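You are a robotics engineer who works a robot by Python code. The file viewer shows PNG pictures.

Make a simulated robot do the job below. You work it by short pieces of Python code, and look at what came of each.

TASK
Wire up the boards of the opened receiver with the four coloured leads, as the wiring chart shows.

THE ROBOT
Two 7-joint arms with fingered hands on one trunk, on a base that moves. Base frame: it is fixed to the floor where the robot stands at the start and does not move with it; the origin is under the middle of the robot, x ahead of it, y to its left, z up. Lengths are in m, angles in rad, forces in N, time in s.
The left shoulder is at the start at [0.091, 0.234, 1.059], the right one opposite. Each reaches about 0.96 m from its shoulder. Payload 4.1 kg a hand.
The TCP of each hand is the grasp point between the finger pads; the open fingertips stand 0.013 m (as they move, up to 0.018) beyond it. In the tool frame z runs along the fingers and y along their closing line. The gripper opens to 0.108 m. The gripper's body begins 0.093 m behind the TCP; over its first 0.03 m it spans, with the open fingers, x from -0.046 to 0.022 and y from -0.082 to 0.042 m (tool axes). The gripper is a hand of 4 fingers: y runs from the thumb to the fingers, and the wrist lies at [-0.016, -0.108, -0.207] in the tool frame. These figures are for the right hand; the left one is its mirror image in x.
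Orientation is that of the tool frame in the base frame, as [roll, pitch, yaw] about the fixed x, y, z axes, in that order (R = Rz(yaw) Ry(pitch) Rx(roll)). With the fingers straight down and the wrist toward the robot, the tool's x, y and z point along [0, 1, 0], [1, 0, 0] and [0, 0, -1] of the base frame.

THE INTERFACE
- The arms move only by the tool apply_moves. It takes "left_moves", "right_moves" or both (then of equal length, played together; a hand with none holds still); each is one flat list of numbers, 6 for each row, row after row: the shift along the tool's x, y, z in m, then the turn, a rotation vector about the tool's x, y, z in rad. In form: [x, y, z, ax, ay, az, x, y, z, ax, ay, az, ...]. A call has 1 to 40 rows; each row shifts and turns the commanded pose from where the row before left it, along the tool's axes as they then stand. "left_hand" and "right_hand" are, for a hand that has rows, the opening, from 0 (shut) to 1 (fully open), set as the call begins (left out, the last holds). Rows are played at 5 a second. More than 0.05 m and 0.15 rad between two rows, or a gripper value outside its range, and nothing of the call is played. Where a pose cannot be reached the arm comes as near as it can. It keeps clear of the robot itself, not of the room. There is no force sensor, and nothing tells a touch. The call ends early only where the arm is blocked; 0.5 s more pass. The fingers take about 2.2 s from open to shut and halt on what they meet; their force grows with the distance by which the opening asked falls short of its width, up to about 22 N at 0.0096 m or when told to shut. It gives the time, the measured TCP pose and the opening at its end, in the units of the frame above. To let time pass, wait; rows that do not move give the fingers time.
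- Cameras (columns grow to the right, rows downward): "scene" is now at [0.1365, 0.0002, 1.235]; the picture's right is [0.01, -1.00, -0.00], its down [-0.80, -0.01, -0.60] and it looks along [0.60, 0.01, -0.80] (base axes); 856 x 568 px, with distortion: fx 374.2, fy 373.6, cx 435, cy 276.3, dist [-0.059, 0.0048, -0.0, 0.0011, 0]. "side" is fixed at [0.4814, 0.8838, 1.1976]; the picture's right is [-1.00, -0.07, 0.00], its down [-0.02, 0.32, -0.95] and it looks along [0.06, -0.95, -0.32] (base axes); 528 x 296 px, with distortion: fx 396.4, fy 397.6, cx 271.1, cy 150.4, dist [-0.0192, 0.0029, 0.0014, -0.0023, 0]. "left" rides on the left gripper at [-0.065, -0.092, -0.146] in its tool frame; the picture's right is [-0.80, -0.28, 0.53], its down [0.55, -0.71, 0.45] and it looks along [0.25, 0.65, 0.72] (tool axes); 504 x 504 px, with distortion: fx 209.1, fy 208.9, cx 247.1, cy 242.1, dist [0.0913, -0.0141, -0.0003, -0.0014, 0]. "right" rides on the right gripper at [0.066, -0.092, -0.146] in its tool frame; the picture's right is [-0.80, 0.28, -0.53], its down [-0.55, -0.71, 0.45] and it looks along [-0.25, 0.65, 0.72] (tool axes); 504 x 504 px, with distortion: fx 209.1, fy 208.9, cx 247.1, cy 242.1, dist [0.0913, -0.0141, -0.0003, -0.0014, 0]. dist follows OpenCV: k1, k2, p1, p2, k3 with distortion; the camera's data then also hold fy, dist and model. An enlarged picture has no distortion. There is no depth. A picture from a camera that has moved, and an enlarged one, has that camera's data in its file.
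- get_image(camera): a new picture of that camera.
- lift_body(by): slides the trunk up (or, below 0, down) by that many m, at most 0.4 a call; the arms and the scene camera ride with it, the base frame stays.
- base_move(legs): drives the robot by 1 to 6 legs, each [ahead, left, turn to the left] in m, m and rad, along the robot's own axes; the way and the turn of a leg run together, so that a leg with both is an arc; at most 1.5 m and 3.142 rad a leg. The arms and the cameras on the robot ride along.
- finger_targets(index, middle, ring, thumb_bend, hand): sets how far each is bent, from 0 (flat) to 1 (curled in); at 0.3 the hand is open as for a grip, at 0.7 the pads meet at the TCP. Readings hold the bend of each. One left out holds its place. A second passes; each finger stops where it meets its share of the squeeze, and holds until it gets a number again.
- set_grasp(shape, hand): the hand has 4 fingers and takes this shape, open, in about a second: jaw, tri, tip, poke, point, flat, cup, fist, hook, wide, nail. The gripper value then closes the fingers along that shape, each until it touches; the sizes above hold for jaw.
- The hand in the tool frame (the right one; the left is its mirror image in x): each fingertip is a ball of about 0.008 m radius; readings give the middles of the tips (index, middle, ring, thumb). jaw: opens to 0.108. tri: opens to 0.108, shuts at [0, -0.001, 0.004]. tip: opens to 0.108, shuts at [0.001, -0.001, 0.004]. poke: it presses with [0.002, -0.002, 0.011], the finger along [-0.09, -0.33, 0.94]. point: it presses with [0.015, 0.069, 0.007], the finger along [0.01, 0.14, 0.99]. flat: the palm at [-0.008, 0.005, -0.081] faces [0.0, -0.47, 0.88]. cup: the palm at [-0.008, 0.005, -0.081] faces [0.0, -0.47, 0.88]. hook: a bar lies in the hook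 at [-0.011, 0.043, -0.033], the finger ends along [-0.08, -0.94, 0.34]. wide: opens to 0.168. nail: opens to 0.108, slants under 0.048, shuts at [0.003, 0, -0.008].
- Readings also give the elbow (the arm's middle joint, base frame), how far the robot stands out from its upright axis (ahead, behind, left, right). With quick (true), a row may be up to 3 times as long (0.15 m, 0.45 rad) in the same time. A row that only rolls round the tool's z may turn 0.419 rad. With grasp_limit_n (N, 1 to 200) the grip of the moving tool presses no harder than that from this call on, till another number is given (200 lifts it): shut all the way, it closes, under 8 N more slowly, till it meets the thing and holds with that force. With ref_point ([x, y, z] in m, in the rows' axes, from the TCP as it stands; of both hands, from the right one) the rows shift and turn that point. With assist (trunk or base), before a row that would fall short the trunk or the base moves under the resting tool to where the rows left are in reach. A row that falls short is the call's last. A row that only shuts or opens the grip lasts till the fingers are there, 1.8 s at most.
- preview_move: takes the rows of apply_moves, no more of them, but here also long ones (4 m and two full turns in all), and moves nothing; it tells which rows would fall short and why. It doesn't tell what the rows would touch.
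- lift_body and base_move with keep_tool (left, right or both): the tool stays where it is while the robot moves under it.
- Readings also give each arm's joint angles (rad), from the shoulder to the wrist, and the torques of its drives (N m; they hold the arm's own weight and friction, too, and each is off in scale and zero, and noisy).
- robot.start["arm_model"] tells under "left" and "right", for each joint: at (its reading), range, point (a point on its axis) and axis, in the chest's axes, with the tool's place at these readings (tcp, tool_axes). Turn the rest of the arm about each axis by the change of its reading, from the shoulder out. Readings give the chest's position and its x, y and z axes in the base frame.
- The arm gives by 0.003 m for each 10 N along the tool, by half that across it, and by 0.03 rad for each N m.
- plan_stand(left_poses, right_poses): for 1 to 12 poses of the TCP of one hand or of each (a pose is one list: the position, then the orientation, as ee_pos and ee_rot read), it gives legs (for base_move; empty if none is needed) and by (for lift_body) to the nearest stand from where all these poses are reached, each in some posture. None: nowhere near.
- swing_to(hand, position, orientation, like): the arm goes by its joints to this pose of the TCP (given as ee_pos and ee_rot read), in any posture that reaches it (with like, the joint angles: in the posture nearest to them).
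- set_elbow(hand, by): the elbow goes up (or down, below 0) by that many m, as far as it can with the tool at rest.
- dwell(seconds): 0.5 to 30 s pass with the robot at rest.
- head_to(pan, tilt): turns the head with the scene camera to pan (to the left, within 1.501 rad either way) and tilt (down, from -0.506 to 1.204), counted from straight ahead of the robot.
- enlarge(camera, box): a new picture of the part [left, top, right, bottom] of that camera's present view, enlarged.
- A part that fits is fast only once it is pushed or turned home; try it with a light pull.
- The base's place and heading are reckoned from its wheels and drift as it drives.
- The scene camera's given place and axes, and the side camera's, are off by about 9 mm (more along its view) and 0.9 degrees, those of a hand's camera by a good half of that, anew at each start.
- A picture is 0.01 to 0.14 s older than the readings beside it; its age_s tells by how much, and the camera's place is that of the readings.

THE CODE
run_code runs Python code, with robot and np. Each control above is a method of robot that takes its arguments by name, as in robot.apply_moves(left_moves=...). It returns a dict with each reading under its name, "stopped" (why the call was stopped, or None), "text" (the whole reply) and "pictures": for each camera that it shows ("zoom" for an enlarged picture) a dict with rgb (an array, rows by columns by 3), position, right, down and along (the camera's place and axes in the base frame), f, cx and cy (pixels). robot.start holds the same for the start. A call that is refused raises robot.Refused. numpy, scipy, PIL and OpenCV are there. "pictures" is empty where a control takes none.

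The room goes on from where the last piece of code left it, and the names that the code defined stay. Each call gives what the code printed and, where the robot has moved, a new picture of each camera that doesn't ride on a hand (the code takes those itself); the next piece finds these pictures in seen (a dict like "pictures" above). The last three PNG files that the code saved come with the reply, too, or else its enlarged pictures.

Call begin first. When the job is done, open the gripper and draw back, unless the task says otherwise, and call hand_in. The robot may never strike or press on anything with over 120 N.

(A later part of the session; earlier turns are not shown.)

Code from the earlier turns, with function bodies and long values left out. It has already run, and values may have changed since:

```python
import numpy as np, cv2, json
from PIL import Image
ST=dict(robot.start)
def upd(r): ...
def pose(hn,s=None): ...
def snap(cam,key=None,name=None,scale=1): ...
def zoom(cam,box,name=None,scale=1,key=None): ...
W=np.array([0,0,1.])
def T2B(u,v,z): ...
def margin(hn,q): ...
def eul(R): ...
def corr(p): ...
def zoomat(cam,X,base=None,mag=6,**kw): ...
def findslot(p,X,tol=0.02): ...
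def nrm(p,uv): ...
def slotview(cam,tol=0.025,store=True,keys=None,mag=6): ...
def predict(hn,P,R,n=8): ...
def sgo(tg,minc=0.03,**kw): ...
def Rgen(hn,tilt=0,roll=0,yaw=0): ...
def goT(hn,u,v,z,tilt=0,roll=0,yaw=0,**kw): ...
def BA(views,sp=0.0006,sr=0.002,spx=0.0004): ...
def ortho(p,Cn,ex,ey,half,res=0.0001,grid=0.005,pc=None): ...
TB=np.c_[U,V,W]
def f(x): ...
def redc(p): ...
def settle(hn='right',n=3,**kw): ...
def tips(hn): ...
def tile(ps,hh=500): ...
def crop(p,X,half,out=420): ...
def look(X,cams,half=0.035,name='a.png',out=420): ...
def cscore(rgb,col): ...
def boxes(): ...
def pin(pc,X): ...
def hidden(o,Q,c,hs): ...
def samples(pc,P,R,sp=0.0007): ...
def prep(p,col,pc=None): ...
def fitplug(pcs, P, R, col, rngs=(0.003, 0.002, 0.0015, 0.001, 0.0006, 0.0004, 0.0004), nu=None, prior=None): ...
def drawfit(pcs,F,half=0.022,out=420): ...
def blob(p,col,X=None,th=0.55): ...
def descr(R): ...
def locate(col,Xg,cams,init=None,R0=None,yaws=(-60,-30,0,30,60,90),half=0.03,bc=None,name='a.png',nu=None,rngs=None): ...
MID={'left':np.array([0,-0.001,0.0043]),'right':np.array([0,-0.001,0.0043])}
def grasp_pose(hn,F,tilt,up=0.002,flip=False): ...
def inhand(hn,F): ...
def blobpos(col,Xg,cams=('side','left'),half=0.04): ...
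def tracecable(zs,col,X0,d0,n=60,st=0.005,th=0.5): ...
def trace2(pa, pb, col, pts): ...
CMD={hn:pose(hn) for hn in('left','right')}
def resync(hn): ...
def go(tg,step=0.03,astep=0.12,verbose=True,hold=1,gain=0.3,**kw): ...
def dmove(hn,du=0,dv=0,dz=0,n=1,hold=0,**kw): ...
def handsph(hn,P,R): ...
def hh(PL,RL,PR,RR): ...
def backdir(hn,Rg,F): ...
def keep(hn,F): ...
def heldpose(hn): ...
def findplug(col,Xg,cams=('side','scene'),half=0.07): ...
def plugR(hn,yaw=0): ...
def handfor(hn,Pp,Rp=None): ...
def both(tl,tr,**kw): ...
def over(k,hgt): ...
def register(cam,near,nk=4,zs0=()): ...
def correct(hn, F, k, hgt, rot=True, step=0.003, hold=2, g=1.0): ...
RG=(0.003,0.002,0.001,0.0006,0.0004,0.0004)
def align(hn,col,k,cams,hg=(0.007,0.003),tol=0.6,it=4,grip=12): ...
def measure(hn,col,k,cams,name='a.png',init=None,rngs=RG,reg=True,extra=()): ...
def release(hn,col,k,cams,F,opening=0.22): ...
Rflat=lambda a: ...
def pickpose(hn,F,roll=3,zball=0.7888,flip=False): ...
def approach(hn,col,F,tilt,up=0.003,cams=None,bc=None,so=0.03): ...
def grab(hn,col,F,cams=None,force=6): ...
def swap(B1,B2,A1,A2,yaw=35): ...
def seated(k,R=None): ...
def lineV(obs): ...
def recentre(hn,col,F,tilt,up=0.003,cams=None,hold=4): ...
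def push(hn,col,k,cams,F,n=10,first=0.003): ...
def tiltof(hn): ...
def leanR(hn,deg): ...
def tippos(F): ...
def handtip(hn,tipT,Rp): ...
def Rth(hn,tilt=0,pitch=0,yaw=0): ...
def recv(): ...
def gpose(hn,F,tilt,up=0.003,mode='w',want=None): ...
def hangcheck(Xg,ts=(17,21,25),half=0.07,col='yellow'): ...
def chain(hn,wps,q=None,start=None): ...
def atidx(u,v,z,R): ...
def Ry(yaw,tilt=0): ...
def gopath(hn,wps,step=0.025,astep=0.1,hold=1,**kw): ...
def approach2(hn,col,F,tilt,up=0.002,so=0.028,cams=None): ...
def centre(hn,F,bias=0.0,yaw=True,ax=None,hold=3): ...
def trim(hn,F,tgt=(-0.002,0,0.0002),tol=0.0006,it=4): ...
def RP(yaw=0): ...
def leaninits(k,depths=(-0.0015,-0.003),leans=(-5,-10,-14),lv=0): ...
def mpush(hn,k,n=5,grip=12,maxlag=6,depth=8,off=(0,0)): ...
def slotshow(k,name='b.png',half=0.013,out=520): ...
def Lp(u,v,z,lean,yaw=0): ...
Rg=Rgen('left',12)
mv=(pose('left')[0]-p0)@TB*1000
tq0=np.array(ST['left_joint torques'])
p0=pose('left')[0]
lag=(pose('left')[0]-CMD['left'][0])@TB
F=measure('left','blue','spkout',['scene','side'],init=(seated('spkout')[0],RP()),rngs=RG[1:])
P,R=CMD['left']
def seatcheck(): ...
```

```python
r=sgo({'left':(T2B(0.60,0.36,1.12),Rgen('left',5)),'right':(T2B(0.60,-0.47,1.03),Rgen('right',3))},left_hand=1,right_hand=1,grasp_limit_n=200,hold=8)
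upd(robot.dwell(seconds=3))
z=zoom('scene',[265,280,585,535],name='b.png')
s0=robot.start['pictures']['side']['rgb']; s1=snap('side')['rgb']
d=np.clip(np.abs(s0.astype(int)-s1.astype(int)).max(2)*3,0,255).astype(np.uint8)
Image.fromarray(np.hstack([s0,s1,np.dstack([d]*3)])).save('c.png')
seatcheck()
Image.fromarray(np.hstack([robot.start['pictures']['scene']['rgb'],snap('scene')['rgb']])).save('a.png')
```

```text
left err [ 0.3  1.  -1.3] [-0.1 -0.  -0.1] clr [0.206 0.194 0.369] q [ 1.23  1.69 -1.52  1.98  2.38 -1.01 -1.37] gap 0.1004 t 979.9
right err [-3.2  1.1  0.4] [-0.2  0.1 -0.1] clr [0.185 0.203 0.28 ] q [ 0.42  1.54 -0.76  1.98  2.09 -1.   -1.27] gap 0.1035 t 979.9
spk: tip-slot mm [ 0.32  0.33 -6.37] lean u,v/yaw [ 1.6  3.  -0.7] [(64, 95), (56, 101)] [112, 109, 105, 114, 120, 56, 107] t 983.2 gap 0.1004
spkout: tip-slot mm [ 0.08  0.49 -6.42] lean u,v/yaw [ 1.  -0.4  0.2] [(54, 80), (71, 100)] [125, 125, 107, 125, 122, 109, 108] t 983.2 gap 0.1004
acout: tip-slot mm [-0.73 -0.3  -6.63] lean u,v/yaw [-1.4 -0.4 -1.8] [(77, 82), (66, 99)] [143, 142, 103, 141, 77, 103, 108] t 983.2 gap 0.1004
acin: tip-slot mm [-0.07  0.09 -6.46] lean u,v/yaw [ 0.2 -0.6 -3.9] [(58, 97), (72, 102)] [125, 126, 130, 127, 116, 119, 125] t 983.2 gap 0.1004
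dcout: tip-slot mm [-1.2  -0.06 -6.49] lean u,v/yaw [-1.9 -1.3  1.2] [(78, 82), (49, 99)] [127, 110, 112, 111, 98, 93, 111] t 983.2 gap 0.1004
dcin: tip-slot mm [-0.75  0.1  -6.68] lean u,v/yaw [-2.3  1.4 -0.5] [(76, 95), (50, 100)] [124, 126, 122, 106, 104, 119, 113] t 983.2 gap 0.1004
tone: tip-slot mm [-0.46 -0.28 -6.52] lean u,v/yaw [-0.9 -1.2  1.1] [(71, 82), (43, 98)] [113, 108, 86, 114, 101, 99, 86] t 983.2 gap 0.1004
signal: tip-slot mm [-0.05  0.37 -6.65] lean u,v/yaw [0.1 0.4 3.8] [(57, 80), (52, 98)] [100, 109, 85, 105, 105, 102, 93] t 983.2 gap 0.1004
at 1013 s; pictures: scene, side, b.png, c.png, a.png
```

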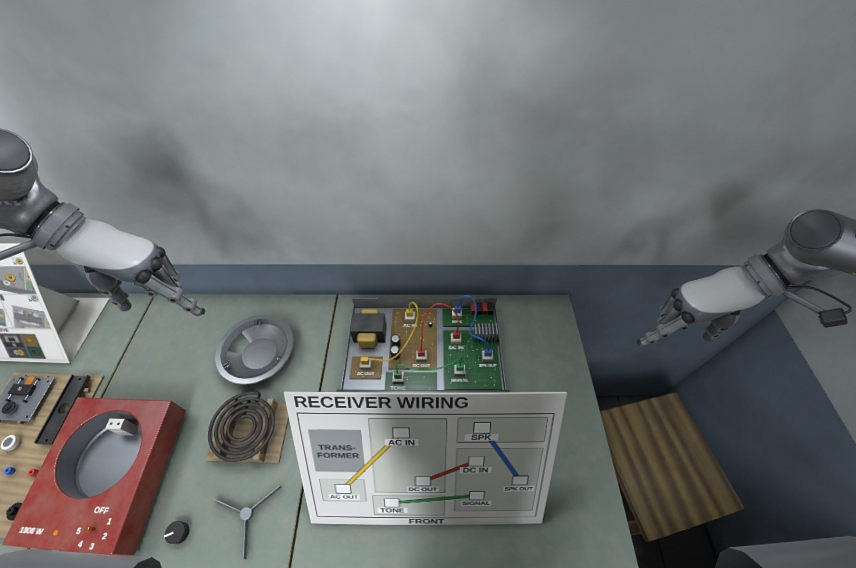

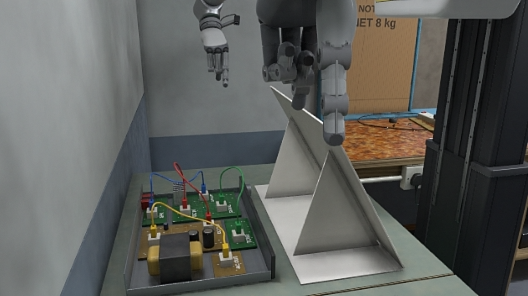

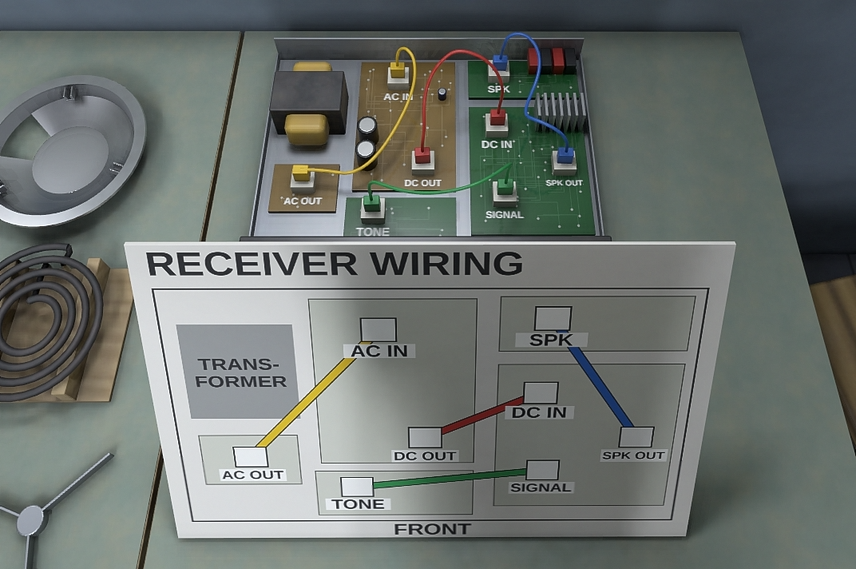

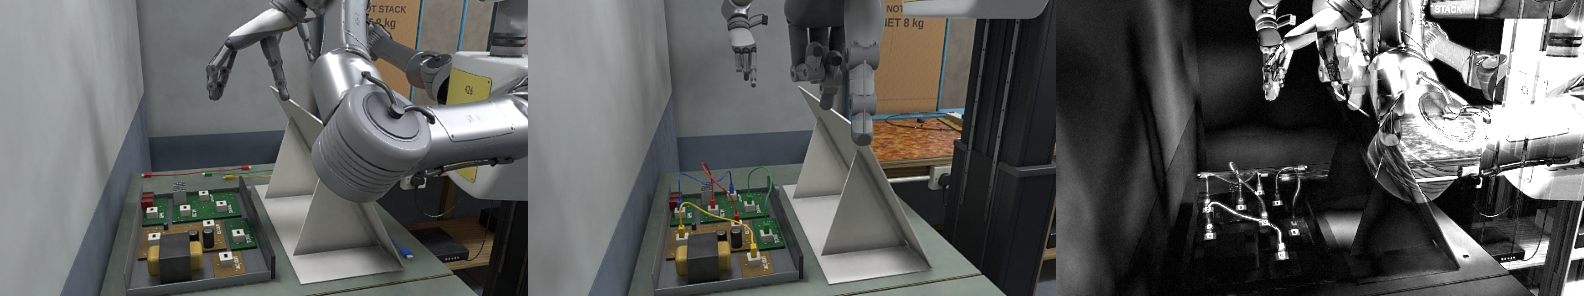

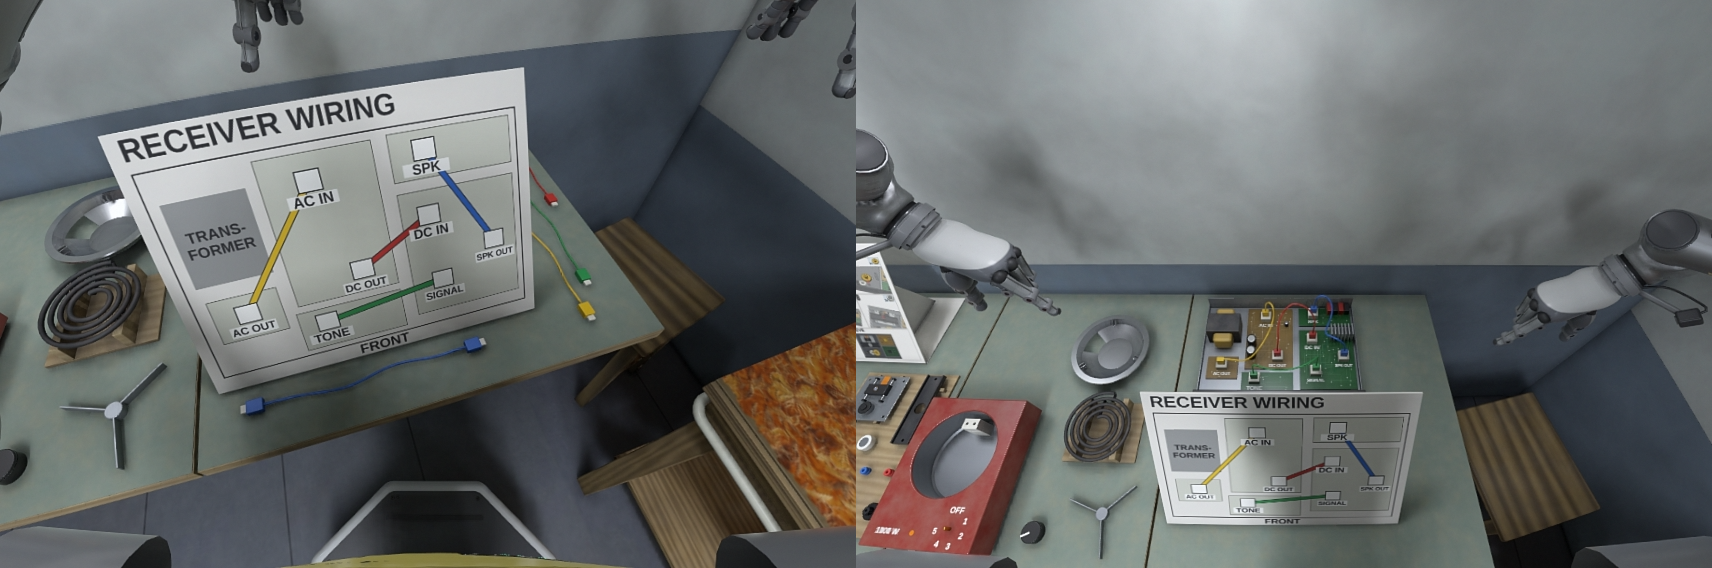

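Request:
hand_in()

```text
Handed in.
```

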